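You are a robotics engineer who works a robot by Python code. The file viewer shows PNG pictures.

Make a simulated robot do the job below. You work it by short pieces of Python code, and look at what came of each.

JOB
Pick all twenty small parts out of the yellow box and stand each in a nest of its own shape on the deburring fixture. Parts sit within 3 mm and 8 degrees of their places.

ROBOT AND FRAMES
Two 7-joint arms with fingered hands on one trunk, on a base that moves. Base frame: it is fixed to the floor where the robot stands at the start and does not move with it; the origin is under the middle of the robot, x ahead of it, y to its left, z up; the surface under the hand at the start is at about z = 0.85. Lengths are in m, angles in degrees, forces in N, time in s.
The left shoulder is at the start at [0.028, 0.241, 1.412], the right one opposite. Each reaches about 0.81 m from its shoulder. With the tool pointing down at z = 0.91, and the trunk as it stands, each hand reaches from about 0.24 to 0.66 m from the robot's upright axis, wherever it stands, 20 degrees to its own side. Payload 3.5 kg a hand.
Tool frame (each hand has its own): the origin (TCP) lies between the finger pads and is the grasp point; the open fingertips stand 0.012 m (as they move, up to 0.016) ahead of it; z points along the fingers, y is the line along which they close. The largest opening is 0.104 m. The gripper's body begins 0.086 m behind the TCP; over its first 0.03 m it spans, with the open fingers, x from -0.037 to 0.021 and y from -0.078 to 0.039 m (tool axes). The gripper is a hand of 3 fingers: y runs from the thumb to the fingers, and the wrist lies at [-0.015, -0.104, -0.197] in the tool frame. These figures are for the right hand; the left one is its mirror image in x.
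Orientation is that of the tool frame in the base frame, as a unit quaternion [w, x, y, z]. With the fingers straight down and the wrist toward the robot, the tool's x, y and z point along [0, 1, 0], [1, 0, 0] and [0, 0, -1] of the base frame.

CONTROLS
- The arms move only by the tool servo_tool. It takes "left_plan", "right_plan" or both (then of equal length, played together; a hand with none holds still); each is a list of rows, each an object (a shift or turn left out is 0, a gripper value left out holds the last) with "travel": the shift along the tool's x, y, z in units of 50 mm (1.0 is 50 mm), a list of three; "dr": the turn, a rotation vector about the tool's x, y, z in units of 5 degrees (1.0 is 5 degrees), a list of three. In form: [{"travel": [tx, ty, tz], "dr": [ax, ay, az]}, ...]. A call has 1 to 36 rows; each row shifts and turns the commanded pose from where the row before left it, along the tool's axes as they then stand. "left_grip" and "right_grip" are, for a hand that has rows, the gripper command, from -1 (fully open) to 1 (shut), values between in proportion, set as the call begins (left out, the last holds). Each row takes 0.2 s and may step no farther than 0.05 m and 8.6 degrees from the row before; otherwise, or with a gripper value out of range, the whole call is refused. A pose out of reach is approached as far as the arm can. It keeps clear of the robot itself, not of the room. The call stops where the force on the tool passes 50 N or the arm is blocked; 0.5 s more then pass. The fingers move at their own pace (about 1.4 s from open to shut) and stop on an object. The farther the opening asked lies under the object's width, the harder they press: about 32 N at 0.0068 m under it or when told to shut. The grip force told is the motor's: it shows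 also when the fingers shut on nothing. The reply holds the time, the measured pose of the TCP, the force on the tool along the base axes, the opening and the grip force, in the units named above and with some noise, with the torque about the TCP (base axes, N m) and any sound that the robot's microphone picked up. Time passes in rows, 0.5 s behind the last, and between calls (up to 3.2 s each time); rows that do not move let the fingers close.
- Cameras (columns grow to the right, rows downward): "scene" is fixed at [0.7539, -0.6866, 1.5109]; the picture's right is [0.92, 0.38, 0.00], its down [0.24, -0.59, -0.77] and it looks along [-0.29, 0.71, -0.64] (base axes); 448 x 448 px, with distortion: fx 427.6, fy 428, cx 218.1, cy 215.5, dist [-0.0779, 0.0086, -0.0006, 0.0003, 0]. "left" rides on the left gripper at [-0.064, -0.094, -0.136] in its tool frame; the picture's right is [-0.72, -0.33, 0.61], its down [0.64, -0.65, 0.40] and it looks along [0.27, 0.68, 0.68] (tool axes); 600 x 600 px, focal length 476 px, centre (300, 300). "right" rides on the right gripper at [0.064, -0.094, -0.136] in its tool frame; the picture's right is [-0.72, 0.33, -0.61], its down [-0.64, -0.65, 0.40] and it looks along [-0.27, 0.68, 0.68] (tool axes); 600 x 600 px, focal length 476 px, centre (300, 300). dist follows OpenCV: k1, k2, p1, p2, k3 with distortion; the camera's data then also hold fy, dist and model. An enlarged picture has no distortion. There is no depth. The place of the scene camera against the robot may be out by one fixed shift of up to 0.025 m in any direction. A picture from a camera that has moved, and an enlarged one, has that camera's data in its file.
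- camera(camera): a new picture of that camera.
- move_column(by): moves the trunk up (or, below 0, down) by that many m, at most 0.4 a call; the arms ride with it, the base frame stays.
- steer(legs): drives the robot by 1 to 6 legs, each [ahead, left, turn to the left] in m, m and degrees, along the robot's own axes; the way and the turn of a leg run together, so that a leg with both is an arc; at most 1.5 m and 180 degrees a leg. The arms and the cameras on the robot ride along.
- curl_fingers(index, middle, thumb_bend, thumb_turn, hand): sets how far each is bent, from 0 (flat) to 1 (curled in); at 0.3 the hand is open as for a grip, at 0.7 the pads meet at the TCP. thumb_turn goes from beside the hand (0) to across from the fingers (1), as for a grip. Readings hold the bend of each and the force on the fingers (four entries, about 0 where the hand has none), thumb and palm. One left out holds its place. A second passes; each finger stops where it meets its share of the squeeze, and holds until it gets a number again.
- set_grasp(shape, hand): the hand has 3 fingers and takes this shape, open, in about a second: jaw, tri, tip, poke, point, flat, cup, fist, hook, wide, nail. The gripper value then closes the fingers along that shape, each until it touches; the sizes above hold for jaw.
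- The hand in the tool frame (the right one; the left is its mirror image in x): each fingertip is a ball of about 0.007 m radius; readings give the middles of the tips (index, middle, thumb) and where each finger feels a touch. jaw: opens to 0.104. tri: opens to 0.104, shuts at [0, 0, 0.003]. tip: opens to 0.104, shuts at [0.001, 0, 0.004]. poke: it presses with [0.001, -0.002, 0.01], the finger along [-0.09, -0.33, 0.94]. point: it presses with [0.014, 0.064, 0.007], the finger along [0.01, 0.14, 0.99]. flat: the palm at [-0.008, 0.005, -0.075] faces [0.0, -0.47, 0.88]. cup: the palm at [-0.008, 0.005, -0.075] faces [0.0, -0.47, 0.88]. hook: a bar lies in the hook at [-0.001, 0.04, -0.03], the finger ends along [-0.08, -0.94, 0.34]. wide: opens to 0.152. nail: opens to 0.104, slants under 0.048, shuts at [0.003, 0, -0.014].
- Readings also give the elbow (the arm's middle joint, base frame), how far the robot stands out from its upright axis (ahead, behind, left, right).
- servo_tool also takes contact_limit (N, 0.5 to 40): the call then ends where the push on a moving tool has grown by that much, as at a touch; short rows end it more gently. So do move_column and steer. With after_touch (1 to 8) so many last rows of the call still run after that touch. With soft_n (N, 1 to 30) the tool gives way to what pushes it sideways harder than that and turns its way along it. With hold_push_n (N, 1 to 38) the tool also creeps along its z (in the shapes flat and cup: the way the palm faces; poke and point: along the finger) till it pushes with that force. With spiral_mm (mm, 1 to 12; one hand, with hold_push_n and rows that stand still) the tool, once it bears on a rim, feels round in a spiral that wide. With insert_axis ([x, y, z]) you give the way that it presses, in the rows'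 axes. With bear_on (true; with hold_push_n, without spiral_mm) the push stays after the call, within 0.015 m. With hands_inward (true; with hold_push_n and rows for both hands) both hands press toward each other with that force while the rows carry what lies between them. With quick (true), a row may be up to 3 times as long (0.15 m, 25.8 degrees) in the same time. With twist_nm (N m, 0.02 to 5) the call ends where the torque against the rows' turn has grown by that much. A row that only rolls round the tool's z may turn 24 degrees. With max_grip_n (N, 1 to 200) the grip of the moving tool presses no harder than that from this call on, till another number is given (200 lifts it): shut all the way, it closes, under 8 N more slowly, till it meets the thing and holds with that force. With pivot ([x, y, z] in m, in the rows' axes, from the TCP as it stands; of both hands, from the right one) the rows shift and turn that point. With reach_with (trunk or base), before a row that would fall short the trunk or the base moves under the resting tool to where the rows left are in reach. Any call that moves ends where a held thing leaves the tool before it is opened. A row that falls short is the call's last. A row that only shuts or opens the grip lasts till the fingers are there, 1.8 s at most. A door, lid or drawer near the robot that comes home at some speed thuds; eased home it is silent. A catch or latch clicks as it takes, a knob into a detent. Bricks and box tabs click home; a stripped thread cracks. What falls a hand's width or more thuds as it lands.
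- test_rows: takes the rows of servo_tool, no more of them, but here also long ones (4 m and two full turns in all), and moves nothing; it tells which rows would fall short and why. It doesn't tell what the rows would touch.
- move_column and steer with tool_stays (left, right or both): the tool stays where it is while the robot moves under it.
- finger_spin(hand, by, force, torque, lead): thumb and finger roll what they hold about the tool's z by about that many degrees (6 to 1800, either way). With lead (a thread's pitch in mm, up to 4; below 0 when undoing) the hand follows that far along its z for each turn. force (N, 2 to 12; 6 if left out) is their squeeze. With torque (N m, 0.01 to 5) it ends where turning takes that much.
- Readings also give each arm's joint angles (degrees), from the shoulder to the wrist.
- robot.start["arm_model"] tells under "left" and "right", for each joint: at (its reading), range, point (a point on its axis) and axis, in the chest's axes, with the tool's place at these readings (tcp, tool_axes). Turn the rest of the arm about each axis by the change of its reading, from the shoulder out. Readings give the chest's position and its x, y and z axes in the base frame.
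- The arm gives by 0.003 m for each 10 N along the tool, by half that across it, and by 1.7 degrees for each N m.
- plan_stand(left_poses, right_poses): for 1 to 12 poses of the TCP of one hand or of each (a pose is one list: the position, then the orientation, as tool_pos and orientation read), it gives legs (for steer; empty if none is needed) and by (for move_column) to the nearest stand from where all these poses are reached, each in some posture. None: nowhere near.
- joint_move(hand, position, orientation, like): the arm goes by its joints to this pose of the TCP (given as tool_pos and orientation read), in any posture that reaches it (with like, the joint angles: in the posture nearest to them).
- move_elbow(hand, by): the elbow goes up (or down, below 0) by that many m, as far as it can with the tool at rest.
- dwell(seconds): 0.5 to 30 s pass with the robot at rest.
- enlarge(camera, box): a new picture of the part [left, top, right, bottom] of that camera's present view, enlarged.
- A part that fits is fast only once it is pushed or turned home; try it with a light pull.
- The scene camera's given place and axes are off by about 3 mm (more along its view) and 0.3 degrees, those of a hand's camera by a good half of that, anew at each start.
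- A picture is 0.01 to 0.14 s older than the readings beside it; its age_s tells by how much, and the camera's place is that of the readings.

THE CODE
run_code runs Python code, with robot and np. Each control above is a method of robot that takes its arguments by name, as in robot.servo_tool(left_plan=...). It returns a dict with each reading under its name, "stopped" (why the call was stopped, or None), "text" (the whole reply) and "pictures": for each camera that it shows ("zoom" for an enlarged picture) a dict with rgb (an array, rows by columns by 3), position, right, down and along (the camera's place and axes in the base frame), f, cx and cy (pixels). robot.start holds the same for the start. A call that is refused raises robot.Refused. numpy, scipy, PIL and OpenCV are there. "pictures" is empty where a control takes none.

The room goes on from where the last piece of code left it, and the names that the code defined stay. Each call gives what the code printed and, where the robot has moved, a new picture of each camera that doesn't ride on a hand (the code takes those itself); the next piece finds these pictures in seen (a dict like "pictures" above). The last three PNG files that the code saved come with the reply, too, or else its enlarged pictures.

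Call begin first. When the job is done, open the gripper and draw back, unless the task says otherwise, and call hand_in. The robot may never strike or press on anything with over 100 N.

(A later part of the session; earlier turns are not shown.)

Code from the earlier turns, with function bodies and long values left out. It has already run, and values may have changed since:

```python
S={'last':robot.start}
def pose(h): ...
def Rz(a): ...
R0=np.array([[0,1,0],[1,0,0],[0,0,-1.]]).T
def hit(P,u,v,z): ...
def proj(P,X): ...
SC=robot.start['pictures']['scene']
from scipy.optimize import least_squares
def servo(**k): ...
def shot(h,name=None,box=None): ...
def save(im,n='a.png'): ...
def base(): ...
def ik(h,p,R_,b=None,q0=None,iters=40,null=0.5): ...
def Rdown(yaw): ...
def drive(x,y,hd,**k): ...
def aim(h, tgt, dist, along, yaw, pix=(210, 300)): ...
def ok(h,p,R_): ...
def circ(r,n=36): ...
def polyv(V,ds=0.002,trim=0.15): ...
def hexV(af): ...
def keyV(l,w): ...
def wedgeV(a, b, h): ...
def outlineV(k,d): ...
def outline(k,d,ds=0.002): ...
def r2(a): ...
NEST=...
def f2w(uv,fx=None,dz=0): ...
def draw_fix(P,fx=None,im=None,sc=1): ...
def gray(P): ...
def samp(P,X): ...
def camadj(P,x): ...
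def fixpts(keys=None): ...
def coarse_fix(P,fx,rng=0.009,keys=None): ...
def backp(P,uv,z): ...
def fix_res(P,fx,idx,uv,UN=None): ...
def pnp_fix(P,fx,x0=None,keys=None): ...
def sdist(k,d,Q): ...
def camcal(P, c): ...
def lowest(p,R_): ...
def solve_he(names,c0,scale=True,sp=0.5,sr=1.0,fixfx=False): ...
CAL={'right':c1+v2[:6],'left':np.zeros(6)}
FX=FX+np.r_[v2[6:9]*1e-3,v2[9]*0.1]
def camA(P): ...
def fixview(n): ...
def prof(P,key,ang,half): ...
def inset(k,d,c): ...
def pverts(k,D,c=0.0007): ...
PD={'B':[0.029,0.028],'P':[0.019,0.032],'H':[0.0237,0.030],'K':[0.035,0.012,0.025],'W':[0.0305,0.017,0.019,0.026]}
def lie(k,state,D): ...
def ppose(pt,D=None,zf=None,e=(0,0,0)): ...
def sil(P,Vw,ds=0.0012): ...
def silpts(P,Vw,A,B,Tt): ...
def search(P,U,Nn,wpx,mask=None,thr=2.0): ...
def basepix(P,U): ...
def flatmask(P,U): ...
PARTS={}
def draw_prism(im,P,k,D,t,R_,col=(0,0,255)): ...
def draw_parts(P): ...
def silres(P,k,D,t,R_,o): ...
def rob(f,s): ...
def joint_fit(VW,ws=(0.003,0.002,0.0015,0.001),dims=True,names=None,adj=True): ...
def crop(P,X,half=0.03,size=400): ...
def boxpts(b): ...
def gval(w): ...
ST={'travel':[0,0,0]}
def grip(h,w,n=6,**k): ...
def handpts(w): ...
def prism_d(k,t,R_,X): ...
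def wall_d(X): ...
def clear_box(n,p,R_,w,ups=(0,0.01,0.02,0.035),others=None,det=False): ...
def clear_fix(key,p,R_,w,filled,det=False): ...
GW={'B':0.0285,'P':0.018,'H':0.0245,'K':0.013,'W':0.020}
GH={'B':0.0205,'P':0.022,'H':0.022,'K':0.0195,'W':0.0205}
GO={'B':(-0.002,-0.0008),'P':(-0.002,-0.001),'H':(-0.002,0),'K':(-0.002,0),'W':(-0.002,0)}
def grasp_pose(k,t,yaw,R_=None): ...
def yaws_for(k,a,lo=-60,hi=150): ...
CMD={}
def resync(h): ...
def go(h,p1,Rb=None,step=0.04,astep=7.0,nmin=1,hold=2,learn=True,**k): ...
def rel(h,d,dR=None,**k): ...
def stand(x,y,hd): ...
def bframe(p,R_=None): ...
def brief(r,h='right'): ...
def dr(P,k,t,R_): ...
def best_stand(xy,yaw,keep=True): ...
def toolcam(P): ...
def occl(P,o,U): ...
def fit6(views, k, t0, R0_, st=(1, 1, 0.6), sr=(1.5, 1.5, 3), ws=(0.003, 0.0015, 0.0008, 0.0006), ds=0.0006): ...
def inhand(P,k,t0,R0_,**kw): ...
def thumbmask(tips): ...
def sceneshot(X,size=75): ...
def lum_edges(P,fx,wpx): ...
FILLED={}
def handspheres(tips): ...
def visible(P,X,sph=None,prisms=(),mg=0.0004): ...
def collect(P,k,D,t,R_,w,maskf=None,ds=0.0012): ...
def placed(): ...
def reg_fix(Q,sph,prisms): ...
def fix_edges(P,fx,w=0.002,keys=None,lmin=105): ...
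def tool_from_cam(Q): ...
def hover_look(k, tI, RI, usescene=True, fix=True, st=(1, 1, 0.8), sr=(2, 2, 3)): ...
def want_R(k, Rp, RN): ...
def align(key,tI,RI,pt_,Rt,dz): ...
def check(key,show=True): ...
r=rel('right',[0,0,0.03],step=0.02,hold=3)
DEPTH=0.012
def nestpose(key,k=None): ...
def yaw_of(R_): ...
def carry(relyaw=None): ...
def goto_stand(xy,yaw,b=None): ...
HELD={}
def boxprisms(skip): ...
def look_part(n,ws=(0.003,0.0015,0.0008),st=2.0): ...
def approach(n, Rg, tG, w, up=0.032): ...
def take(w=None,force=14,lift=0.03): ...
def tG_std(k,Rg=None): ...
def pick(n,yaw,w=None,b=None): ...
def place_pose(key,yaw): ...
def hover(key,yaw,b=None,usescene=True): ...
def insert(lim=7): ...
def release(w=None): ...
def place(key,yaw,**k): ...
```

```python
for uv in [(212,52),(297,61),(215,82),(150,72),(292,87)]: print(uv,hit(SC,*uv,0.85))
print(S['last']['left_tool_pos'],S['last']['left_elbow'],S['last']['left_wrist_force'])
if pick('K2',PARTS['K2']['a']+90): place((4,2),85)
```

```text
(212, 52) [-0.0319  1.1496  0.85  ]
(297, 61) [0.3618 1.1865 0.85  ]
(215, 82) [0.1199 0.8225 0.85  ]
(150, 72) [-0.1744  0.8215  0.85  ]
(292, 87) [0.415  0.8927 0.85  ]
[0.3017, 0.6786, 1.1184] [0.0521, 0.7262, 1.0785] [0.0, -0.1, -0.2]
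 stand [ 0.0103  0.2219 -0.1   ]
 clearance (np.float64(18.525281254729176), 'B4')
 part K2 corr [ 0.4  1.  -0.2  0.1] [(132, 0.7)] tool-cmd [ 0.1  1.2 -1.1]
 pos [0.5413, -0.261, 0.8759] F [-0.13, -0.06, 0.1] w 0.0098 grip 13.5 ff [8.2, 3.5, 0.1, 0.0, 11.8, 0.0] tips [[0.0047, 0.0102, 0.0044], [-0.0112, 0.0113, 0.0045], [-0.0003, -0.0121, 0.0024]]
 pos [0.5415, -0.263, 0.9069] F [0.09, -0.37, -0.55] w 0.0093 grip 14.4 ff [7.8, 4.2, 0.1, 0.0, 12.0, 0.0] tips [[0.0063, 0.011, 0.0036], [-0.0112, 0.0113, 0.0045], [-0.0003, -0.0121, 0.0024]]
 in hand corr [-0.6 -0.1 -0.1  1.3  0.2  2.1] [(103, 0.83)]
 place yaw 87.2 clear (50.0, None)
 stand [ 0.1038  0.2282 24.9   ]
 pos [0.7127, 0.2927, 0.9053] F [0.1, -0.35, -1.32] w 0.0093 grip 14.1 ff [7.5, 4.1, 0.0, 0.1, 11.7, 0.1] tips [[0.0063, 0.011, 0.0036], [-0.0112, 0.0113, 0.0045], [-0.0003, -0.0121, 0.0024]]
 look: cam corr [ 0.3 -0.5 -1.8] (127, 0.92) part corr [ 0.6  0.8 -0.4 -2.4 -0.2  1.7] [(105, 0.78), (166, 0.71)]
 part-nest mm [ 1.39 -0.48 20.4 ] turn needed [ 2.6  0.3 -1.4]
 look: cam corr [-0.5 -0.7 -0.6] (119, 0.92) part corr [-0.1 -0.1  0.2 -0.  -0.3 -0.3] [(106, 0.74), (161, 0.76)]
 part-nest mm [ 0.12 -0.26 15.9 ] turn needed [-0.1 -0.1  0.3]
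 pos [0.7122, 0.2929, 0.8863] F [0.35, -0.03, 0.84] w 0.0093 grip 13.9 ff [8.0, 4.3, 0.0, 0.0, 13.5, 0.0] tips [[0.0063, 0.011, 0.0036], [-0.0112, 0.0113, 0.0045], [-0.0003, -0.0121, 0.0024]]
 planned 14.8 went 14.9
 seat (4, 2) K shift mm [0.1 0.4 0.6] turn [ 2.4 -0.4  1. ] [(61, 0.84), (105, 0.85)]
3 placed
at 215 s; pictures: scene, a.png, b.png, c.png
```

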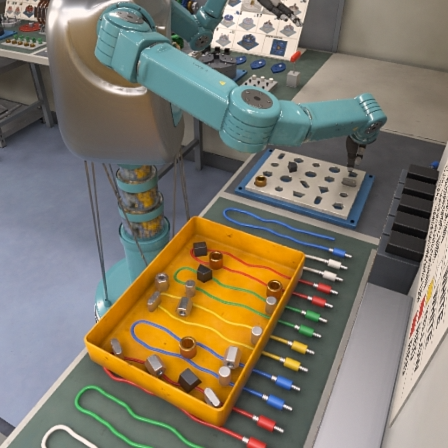

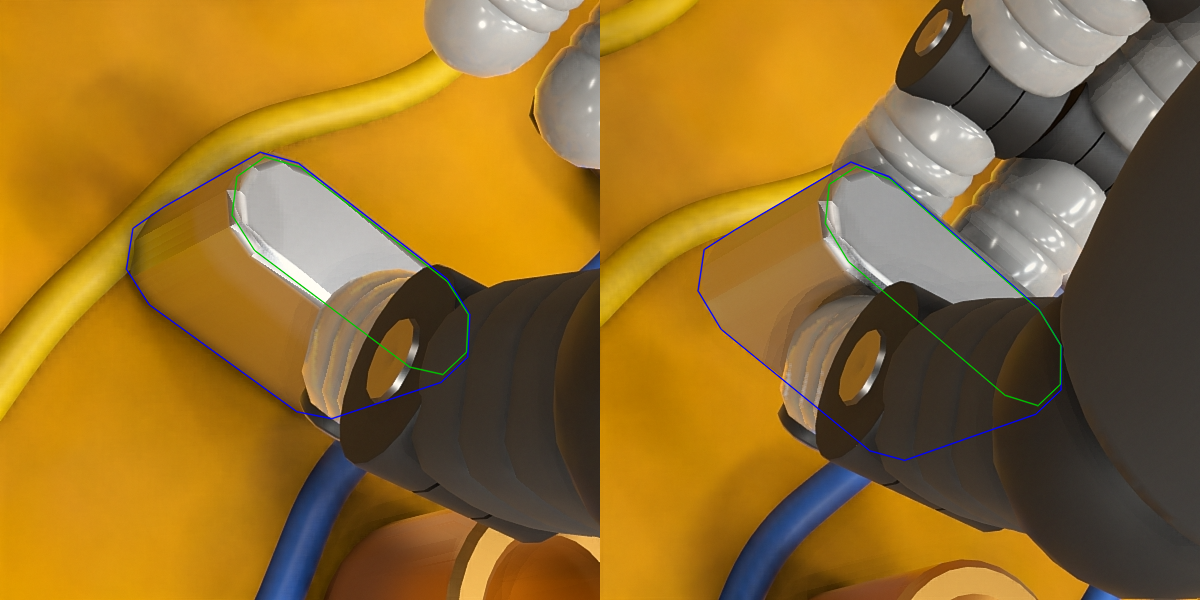

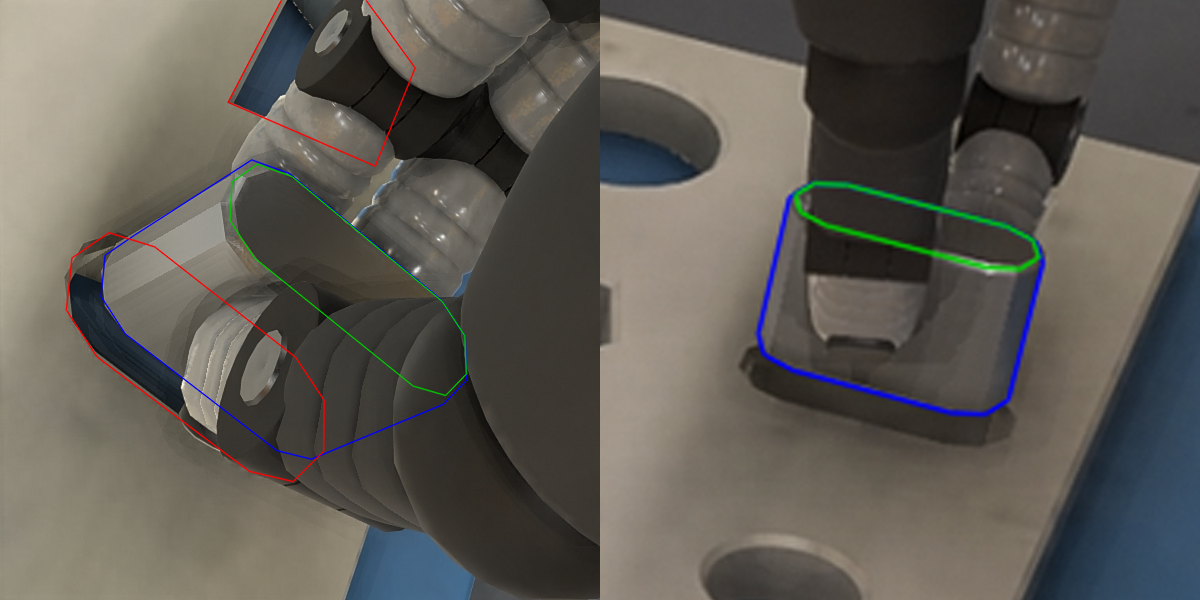

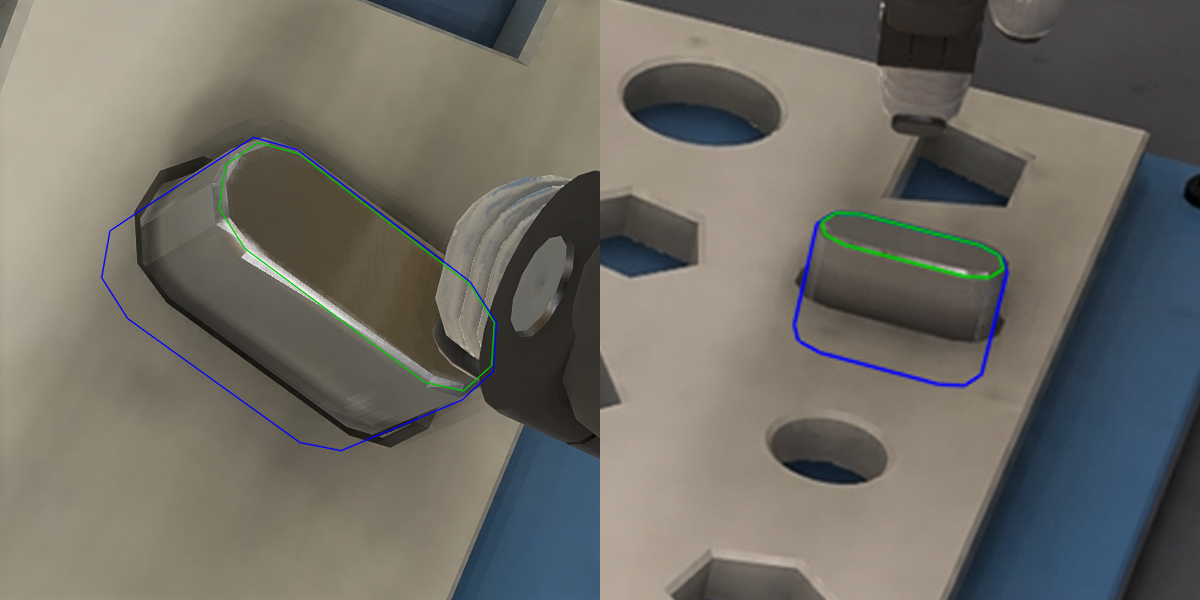

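```python
if pick('B1',10): place((3,3),55)
```

```text
stand [-0.0001  0.2505 -0.1   ]
 clearance (np.float64(16.24214869398783), 'W2')
 part B1 corr [-0.4  0.  -0.4  0. ] [(164, 0.73)] tool-cmd [-0.1  0.2 -1.3]
 pos [0.4954, -0.0893, 0.8796] F [0.05, -0.08, -0.07] w 0.0234 grip 14.4 ff [8.7, 4.8, 0.1, 0.1, 12.3, 0.0] tips [[0.0052, 0.0175, 0.0038], [-0.0124, 0.0181, 0.0035], [0.0001, -0.0198, 0.0026]]
 pos [0.4955, -0.0889, 0.9082] F [-0.18, -0.31, -0.85] w 0.0233 grip 14.2 ff [8.8, 4.7, 0.1, 0.0, 12.4, 0.1] tips [[0.0052, 0.0175, 0.0038], [-0.0124, 0.0181, 0.0035], [0.0001, -0.0198, 0.0026]]
 in hand corr [ 0.5 -0.4  0.6  0.1  0.4  0.3] [(134, 1.0)]
 place yaw 55.0 clear (np.float64(48.68588194041998), (4, 2))
 stand [ 0.0875  0.249  15.    ]
 pos [0.6658, 0.3505, 0.9074] F [0.15, 0.47, -0.81] w 0.0217 grip 13.7 ff [8.1, 4.9, 0.1, 0.0, 12.9, 0.0] tips [[0.0064, 0.0177, 0.0041], [-0.012, 0.0177, 0.0036], [-0.0002, -0.0197, 0.0026]]
 look: cam corr [-0.9  0.7  0.4] (71, 0.87) part corr [ 0.7  0.3 -0.6  0.   1.6 -1.3] [(133, 0.99), (158, 0.94)]
 part-nest mm [ 1.49 -0.37 19.17] turn needed [-0.1 -1.7 -0. ]
 look: cam corr [-0.6  0.4  0.2] (65, 0.86) part corr [ 0.3 -0.2 -0.1  0.2 -0.1 -0.3] [(133, 0.98), (158, 0.94)]
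 part-nest mm [-0.32  0.13 15.97] turn needed [-0.6  0.3  0. ]
 pos [0.6637, 0.3501, 0.8876] F [0.04, 0.41, -0.78] w 0.0218 grip 14.0 ff [8.4, 5.5, 0.0, 0.0, 13.5, 0.0] tips [[0.007, 0.0169, 0.0054], [-0.0112, 0.0181, 0.0037], [0.0003, -0.0201, 0.0027]]
 planned 15.5 went 16.2
 seat (3, 3) B shift mm [-0.5  0.7 -0. ] turn [-2.2 -0.7  2.2] [(80, 0.51), (98, 0.81)]
4 placed
at 250 s; pictures: scene, a.png, b.png, c.png
```

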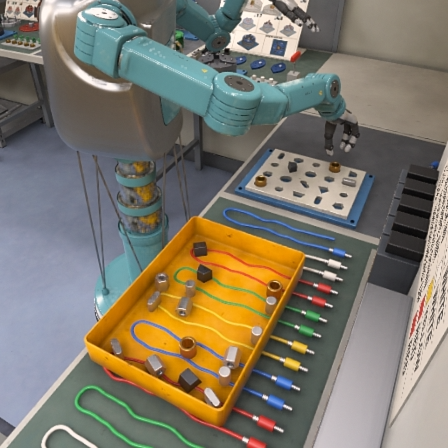

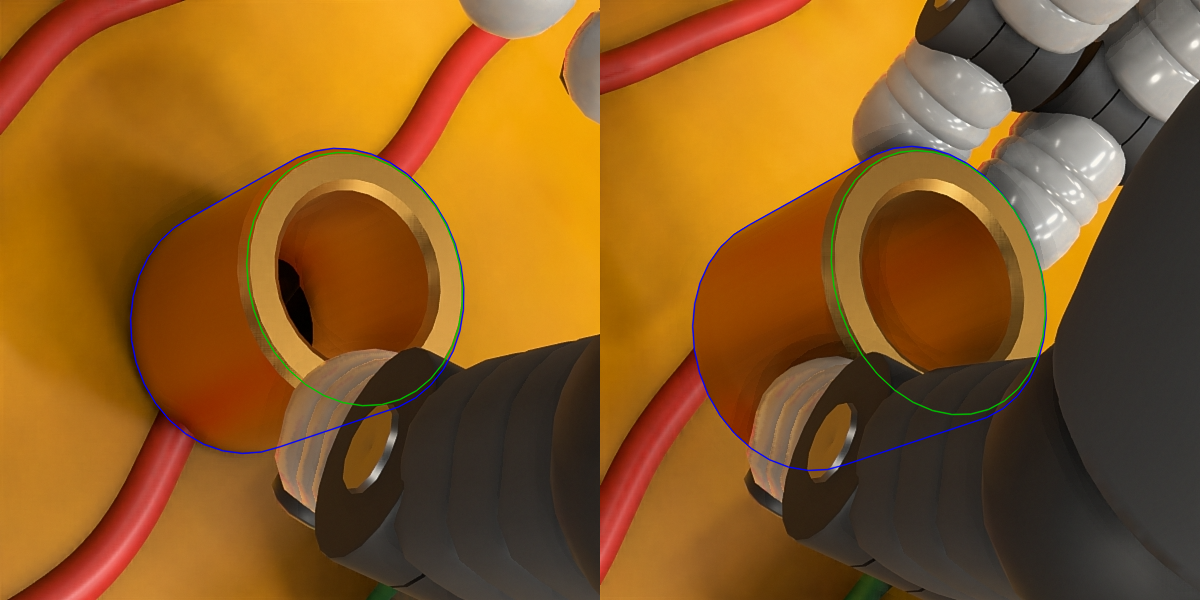

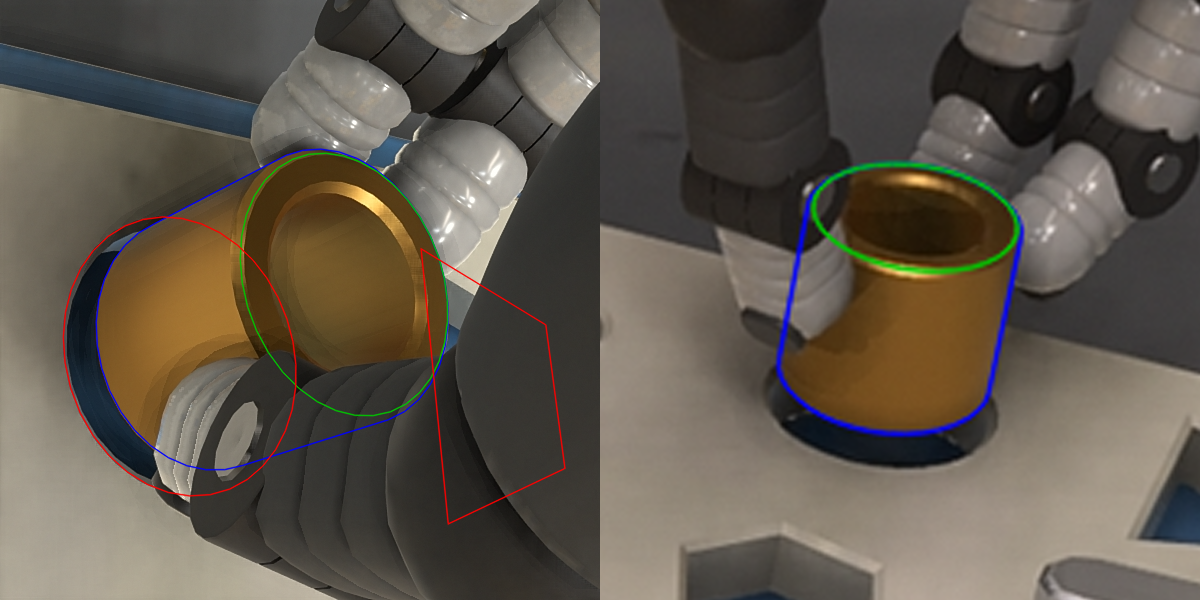

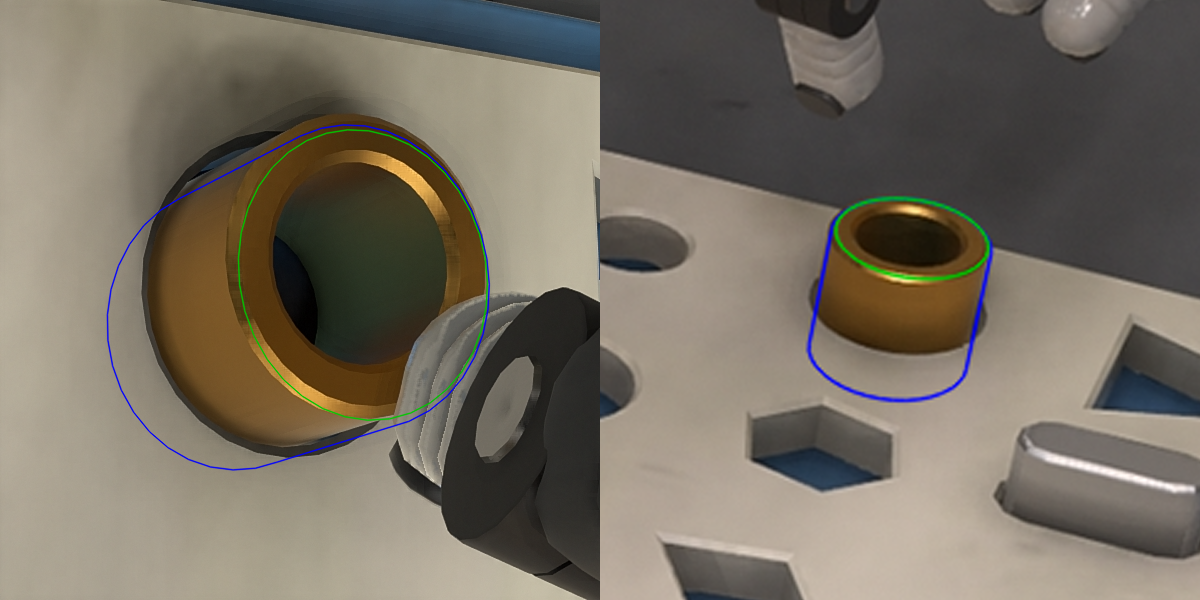

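```python
assert not HELD and PARTS['B1'].get('done')
if pick('W2',PARTS['W2']['a']-90): place((2,0),85)
```

```text
stand [0.0772 0.2483 0.6   ]
 clearance (np.float64(0.7694334912592832), 'P4')
 part W2 corr [ 0.4  0.8 -0.2  0.3] [(160, 0.94)] tool-cmd [0.2 0.4 0.4]
 pos [0.4861, -0.1368, 0.8784] F [0.02, -0.07, 0.1] w 0.0147 grip 14.1 ff [8.1, 5.7, 0.0, 0.0, 13.9, 0.0] tips [[0.0062, 0.016, 0.0042], [-0.0116, 0.0142, 0.0034], [0.0014, -0.0137, 0.0032]]
 pos [0.4859, -0.1357, 0.9075] F [0.0, 0.27, -1.03] w 0.0147 grip 14.1 ff [8.1, 5.5, 0.1, 0.0, 13.9, 0.1] tips [[0.0062, 0.016, 0.0042], [-0.0116, 0.0142, 0.0034], [0.0014, -0.0137, 0.0032]]
 in hand corr [1.3 1.9 0.3 1.7 0.3 2.6] [(129, 0.96)]
 place yaw 87.6 clear (50.0, None)
 pos [0.6008, 0.1974, 0.9066] F [-0.2, -0.04, -0.9] w 0.0147 grip 14.2 ff [8.2, 5.4, 0.0, 0.0, 13.8, 0.0] tips [[0.0067, 0.0159, 0.0042], [-0.0116, 0.0142, 0.0034], [0.0014, -0.0137, 0.0032]]
 look: cam corr [ 0.4 -0.8  0.1] (166, 0.91) part corr [-0.4 -1.2  1.4  1.4  0.7  0.1] [(126, 0.98), (124, 0.69)]
 part-nest mm [-0.22 -1.39 22.31] turn needed [-1.6 -0.8  0.1]
 look: cam corr [ 0.1  0.4 -0. ] (149, 0.9) part corr [ 0.   0.  -0.   0.   0.2  0.2] [(126, 0.98), (127, 0.7)]
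 part-nest mm [ 0.23  0.19 15.72] turn needed [-0.1 -0.3 -0.4]
 pos [0.6011, 0.1996, 0.8857] F [0.26, -0.07, -0.22] w 0.0152 grip 14.1 ff [8.2, 5.0, 0.0, 0.0, 14.2, 0.0] tips [[0.006, 0.015, 0.0032], [-0.0116, 0.0142, 0.0034], [0.0017, -0.0154, 0.0031]]
 planned 14.5 went 14.7
 seat (2, 0) W shift mm [0.5 0.  0.4] turn [-0.3 -0.3 -0.9] [(85, 0.96), (94, 0.99)]
5 placed
at 279 s; pictures: scene, a.png, b.png, c.png
```

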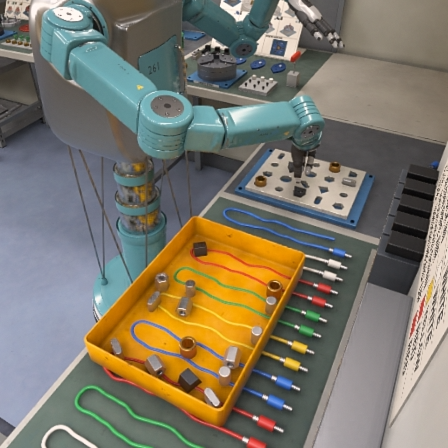

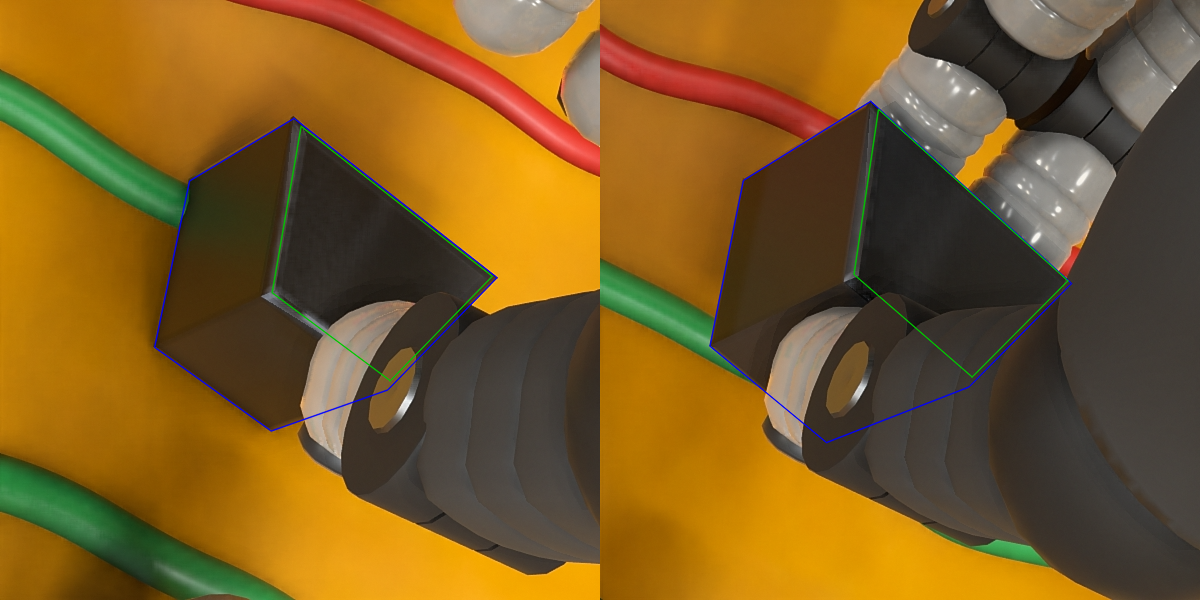

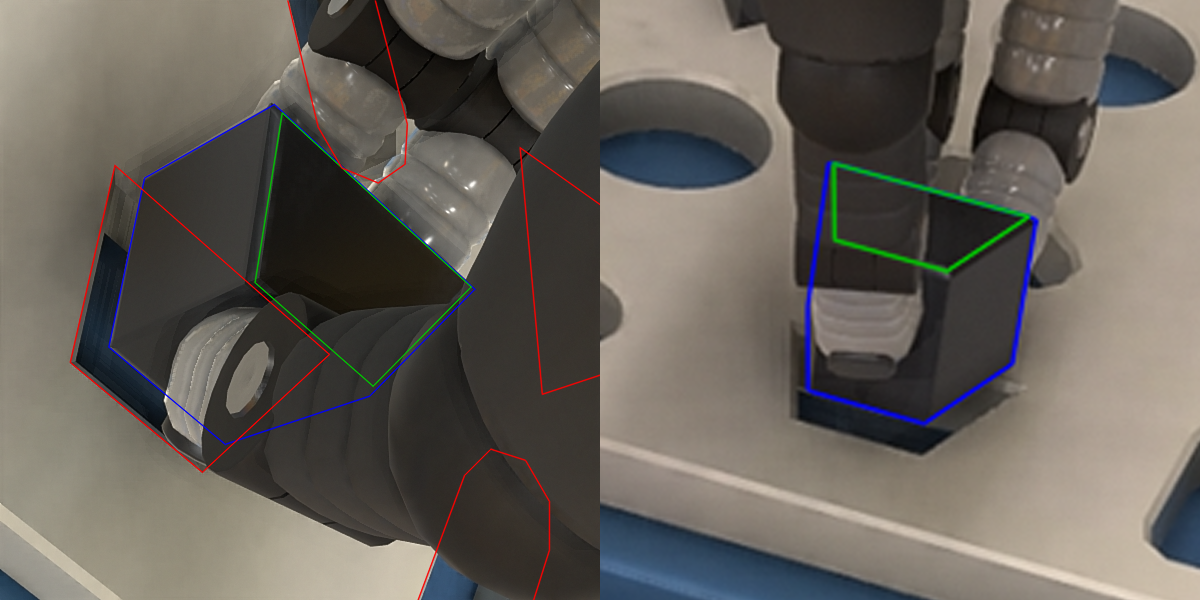

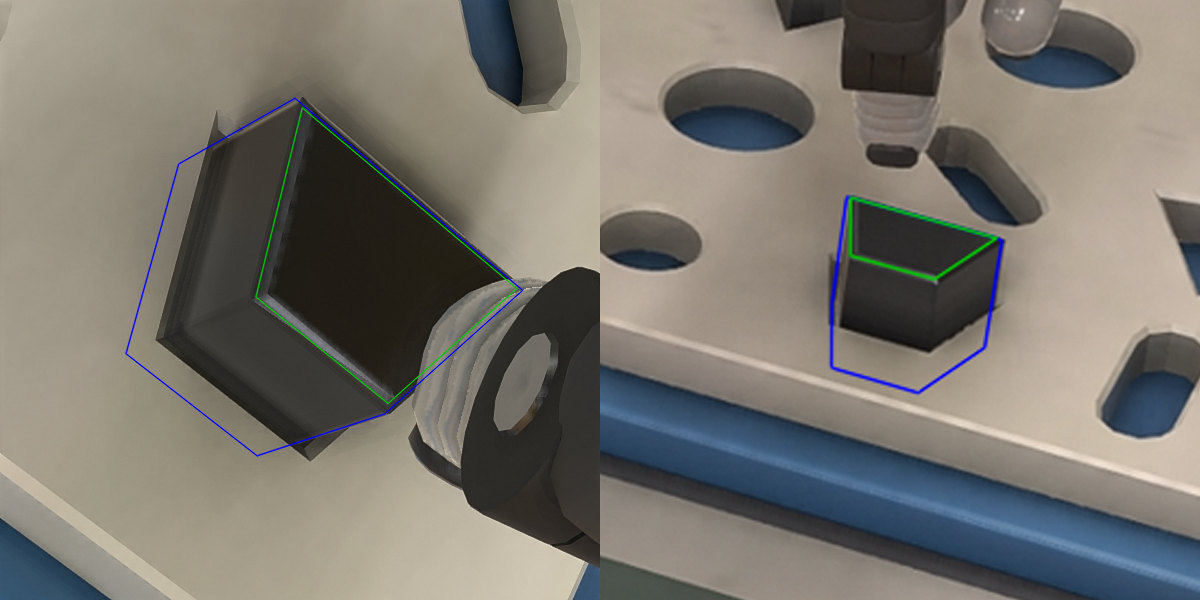

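```python
if pick('P4',10): place((2,3),55)
```

```text
stand [ 0.0305  0.2523 -0.3   ]
 clearance (np.float64(8.864457738672332), 'H1')
 part P4 corr [1.9 0.1 0.4 0. ] [(127, 0.74)] tool-cmd [ 1.1 -0.6  0.5]
 pos [0.4797, -0.1825, 0.8804] F [-0.02, 0.08, 0.06] w 0.0106 grip 13.8 ff [8.9, 5.2, 0.0, 0.0, 13.2, 0.1] tips [[0.0053, 0.0114, 0.0036], [-0.0116, 0.013, 0.0042], [-0.0003, -0.015, 0.0033]]
 pos [0.4799, -0.1824, 0.91] F [-0.26, 0.13, -0.81] w 0.0106 grip 14.0 ff [8.8, 5.1, 0.1, 0.1, 13.3, 0.1] tips [[0.0053, 0.0114, 0.0036], [-0.0116, 0.013, 0.0042], [-0.0003, -0.015, 0.0033]]
 in hand corr [-1.1 -0.5 -1.3  4.5  1.3  0.2] [(97, 0.95)]
 place yaw 55.1 clear (np.float64(14.90147039406677), (3, 3))
 stand [ 0.0285  0.2503 15.    ]
 pos [0.6116, 0.3557, 0.9081] F [-0.04, 0.13, -0.83] w 0.0101 grip 14.0 ff [8.7, 6.0, 0.1, 0.1, 13.0, 0.0] tips [[0.0062, 0.0095, 0.0034], [-0.0118, 0.0118, 0.0042], [-0.0003, -0.0147, 0.0032]]
 look: cam corr [ 0.6 -0.6  0.7] (94, 0.79) part corr [ 0.6 -0.1 -1.   1.6 -2.8 -0.3] [(91, 0.77), (123, 0.81)]
 part-nest mm [ 1.38 -1.05 20.13] turn needed [-1.5  3.1 -0. ]
 look: cam corr [-0.4  0.7  0.1] (82, 0.79) part corr [ 0.  -0.  -0.1 -0.2  0.2 -3. ] [(89, 0.79), (118, 0.78)]
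 part-nest mm [ 0.05  0.02 15.82] turn needed [-0.  -0.4 -0. ]
 pos [0.6115, 0.3567, 0.8874] F [-0.27, 0.0, -0.6] w 0.0101 grip 14.2 ff [8.7, 6.1, 0.0, 0.0, 13.1, 0.0] tips [[0.0062, 0.0095, 0.0034], [-0.0118, 0.0118, 0.0042], [-0.0003, -0.0147, 0.0032]]
 planned 15.5 went 15.1
 seat (2, 3) P shift mm [-0.4  0.5  1.6] turn [0.2 0.3 0.9] [(62, 0.98), (97, 0.87)]
6 placed
at 314 s; pictures: scene, a.png, b.png, c.png
```

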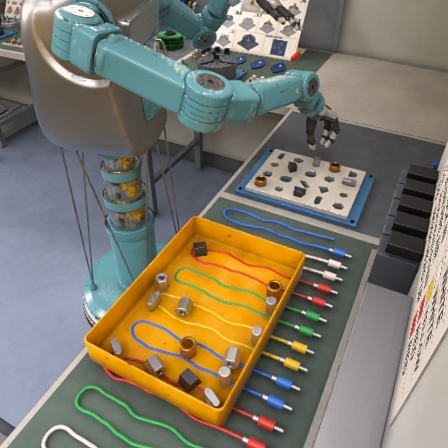

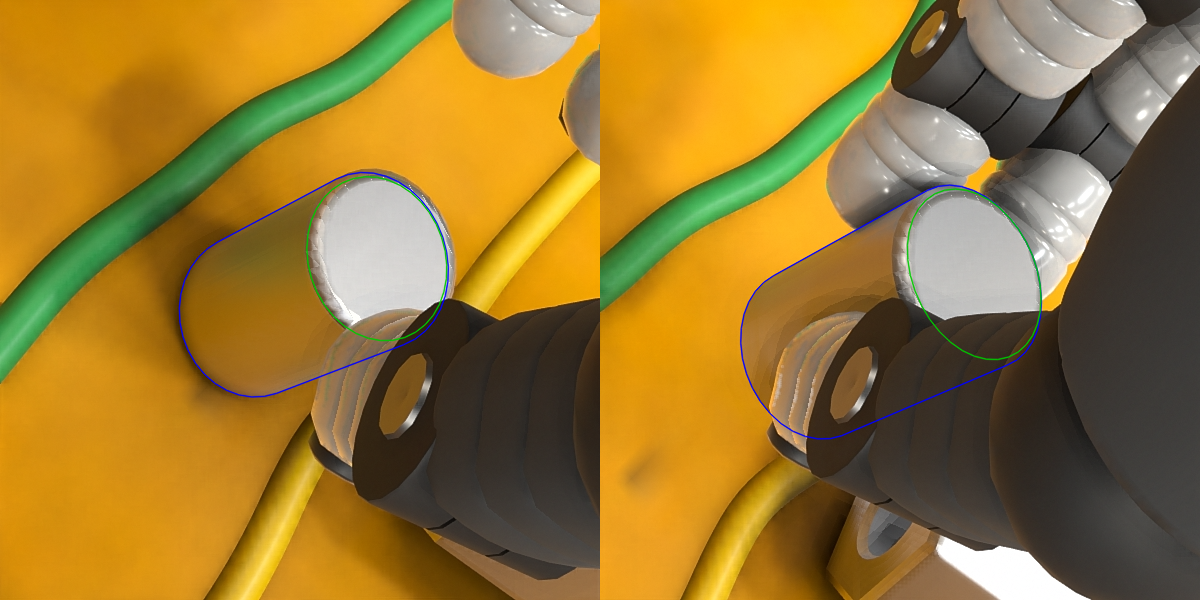

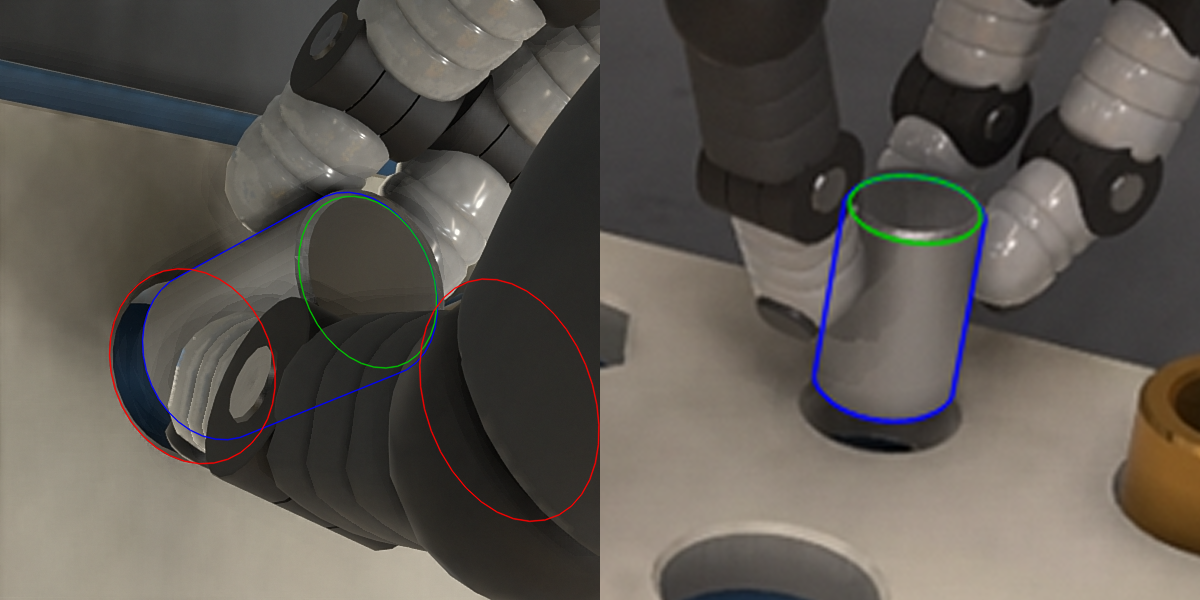

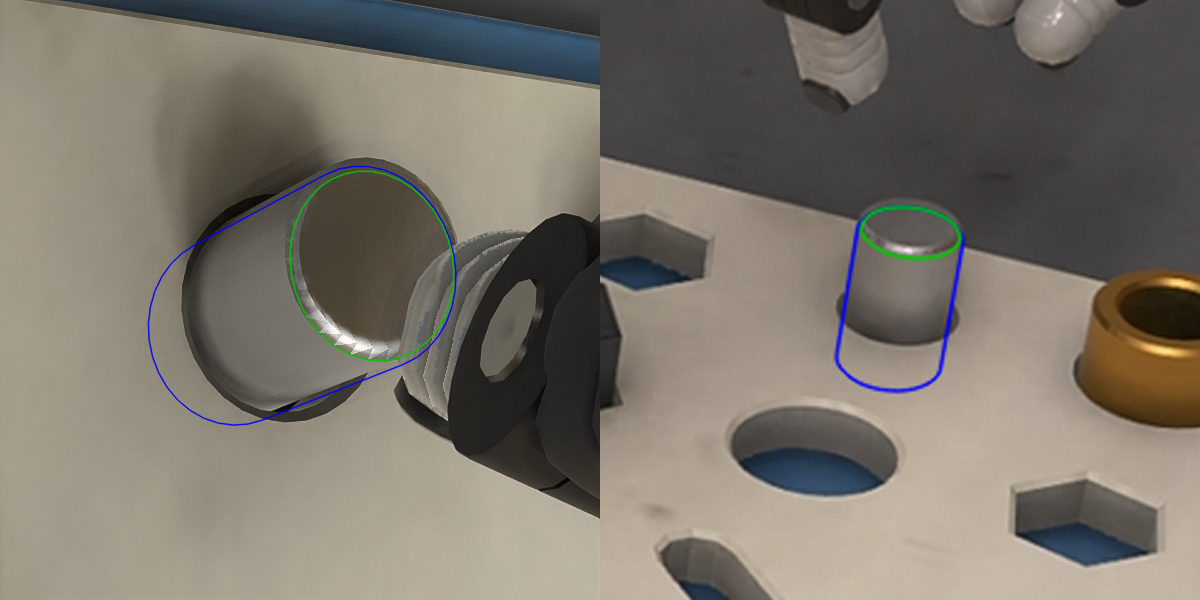

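```python
PD['P']=[0.020,0.032];GH['P']=0.024
CH={'B':0.0007,'P':0.0013,'H':0.0008,'K':0.0009,'W':0.0006}
def pverts(k,D,c=None):
    c=CH[k] if c is None else c
    d,H=D[:-1],D[-1];V=outlineV(k,d);Vi=inset(k,d,c);n=len(V)
    return np.vstack([np.c_[Vi,np.full(n,-H/2)],np.c_[V,np.full(n,-H/2+c)],np.c_[V,np.full(n,H/2-c)],np.c_[Vi,np.full(n,H/2)]])
if pick('B4',30): place((2,2),40)
```

```text
stand [ 0.0292  0.1796 -0.4   ]
 clearance (np.float64(18.84139037120157), 'H4')
 part B4 corr [ 0.3 -0.6 -0.1  0. ] [(162, 0.89)] tool-cmd [ 0.2 -0.5 -1.5]
 pos [0.53, -0.307, 0.8784] F [0.07, -0.03, -0.01] w 0.024 grip 13.9 ff [7.4, 3.5, 0.0, 0.0, 11.4, 0.0] tips [[0.0064, 0.0185, 0.0039], [-0.0111, 0.02, 0.0031], [-0.0003, -0.0194, 0.0032]]
 pos [0.5309, -0.3064, 0.9081] F [0.0, 0.11, -0.88] w 0.0237 grip 13.5 ff [7.8, 4.0, 0.0, 0.0, 11.5, 0.0] tips [[0.0071, 0.0188, 0.0035], [-0.0109, 0.0204, 0.0042], [-0.0009, -0.0178, 0.0026]]
 in hand corr [-0.   1.4 -0.2  0.5  1.8 -0.4] [(132, 0.96)]
 place yaw 40.0 clear (np.float64(9.015074243474002), (2, 3))
 stand [0.0829 0.2456 5.1   ]
 pos [0.6081, 0.3015, 0.9067] F [0.11, -0.09, -1.42] w 0.0241 grip 14.2 ff [8.6, 4.8, 0.1, 0.0, 12.6, 0.1] tips [[0.0065, 0.0178, 0.0043], [-0.0109, 0.0204, 0.0042], [0.0005, -0.0193, 0.0018]]
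 look: cam corr [ 0.3  0.4 -0.2] (93, 0.48) part corr [-1.1 -0.8 -0.9 -0.2 -0.2 -1.3] [(78, 0.59), (164, 0.96)]
 part-nest mm [-0.52 -1.65 19.2 ] turn needed [ 0.3  0.3 -0. ]
 look: cam corr [0.  0.5 0.7] (113, 0.8) part corr [ 1.3  0.3  0.6 -0.2  0.4 -0.3] [(132, 0.99), (164, 0.89)]
 part-nest mm [ 0.3  -0.88 16.09] turn needed [-0.  -0.3 -0. ]
 look: cam corr [ 0.5 -0.2 -0.2] (92, 0.53) part corr [ 0.3  0.1 -0.4 -0.1  0.7  1. ] [(132, 0.96), (101, 0.38)]
 part-nest mm [ 0.4   0.7  15.86] turn needed [ 0.1 -0.9  0. ]
NOT PLACED
at 342 s; pictures: scene, a.png, b.png
```

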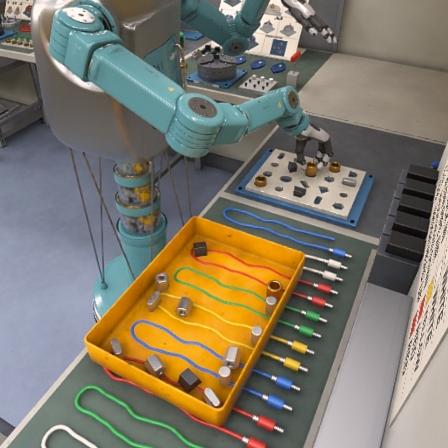

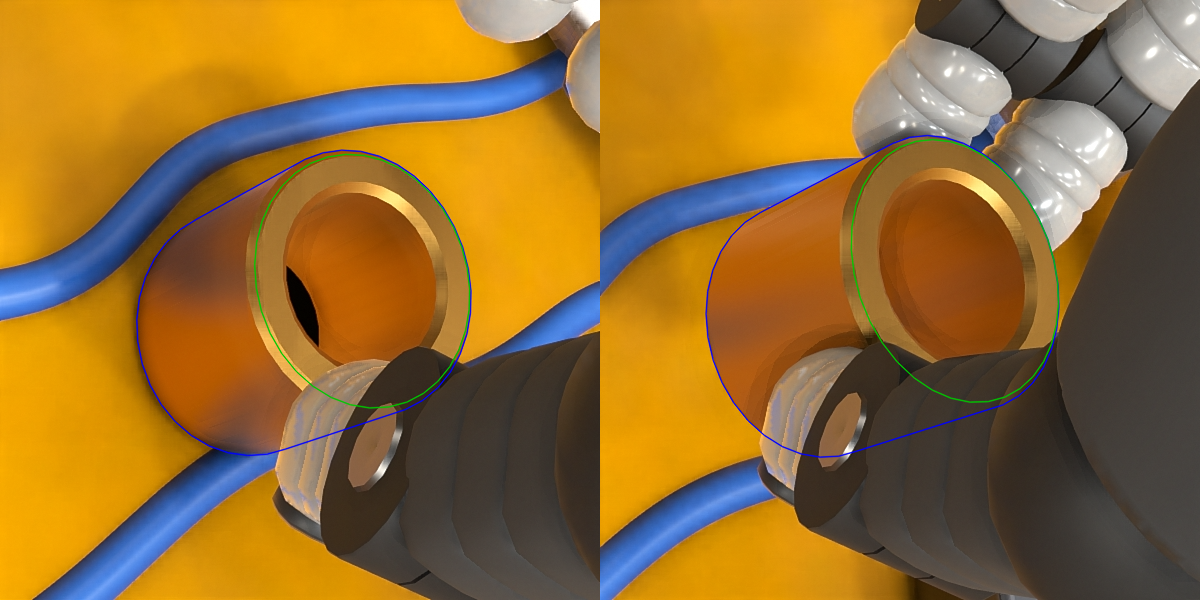

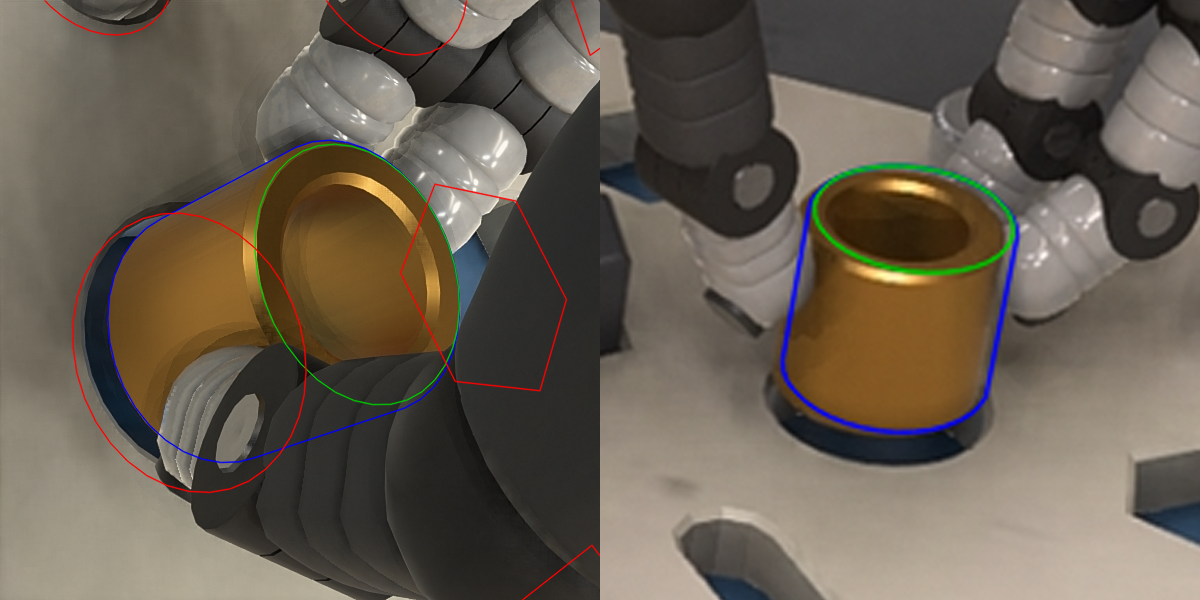

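```python
def samepose(Q,P):
    o=dict(P)
    for k_ in('position','right','down','along'):o[k_]=Q[k_]
    return o
def reg_fix(Q,sph,prisms):
    gray(Q);U,N,I=fixpts();vis=visible(Q,f2w(U),sph,prisms,0.002)&visible(Q,f2w(U+N*0.002),sph,prisms,0.002);pw=np.r_[[1/0.7]*3,[1/1.3]*3];best=None
    for st in[(0,0),(1.2,0),(-1.2,0),(0,1.2),(0,-1.2)]:
        x=np.r_[st,0,0,0,0]*1e-3
        for w in(0.0025,0.0015,0.001):
            idx,uv=fix_edges(camadj(Q,x),FX,w,lmin=60);g=vis[idx];idx,uv=idx[g],uv[g]
            if len(idx)<10: break
            s=least_squares(lambda d:np.r_[rob(fix_res(camadj(Q,x+d*1e-3),FX,idx,uv,(U,N)),max(0.15,w*150))*0.7,(x*1e3+d)*pw],np.zeros(6));x=x+s.x*1e-3
        if len(idx)<10: continue
        f=fix_res(camadj(Q,x),FX,idx,uv,(U,N));sc=np.sum(np.abs(f)<0.2)
        if best is None or sc>best[0]: best=(sc,x,(len(idx),round(float(np.mean(np.abs(f)<0.25)),2)))
        if best[2][1]>0.8 and best[0]>50: break
    if best is None: return Q,np.zeros(6),(0,0)
    return camadj(Q,best[1]),best[1],best[2]
def hover_look(k,tI,RI,usescene=True,fix=True,st=(1,1,0.8),sr=(2,2,3)):
    Cl=shot('right',None,[190,310,370,490]);W=shot('right',None,[0,170,430,600]);gray(W);gray(Cl)
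    if np.abs(W['position']-Cl['position']).max()>1e-4: print('  camera readings differ',(W['position']-Cl['position'])*1e3)
    Q=camcal(W,CAL['right']);pt_,Rt=tool_from_cam(Q);sp=handspheres(S['last']['right_fingertips']);w_=lambda p,R_:np.c_[sp[:,:3]@R_.T+p,sp[:,3]]
    x=np.zeros(6);inf=None
    if fix: Q,x,inf=reg_fix(Q,w_(pt_,Rt),placed()+[(k,pt_+Rt@tI,Rt@RI)])
    pt_,Rt=tool_from_cam(Q);QC=samepose(Q,Cl);sw=w_(pt_,Rt);pl=placed()
    views=[(QC,lambda P,U,X:visible(P,X,sw,pl))]
    if usescene:
        Z=sceneshot(pt_+Rt@tI);gray(Z);views.append((Z,lambda P,U,X:visible(P,X,sw,pl,0.0015)))
    t,R_,v,fi=fit6(views,k,pt_+Rt@tI,Rt@RI,st=st,sr=sr)
    ims=[dr(QC,k,t,R_)]
    if fix: ims[0]=draw_fix(QC,im=ims[0])
    if usescene: ims.append(crop(dict(Z,rgb=dr(Z,k,t,R_)),t,0.045,600))
    print(' look: cam corr',(x[:3]*1e3).round(1),inf,'part corr',v.round(1),fi);HELD['W']=Q;HELD['q']=(inf,fi)
    return Rt.T@(t-pt_),Rt.T@R_,pt_,Rt,np.hstack(ims)
tI,RI,pt_,Rt,im=hover_look('B',HELD['tI'],HELD['RI']);align((2,2),tI,RI,pt_,Rt,0.0155);save(im,'a.png');save(draw_fix(HELD['W']),'b.png')
```

```text
look: cam corr [-1.3 -0.3  0.2] (109, 0.8) part corr [-0.3 -0.   0.3  0.2 -0.8 -0.7] [(132, 0.98), (164, 0.93)]
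 part-nest mm [-0.91 -0.8  15.32] turn needed [-0.   0.9  0. ]
at 342 s; pictures: a.png, b.png
```

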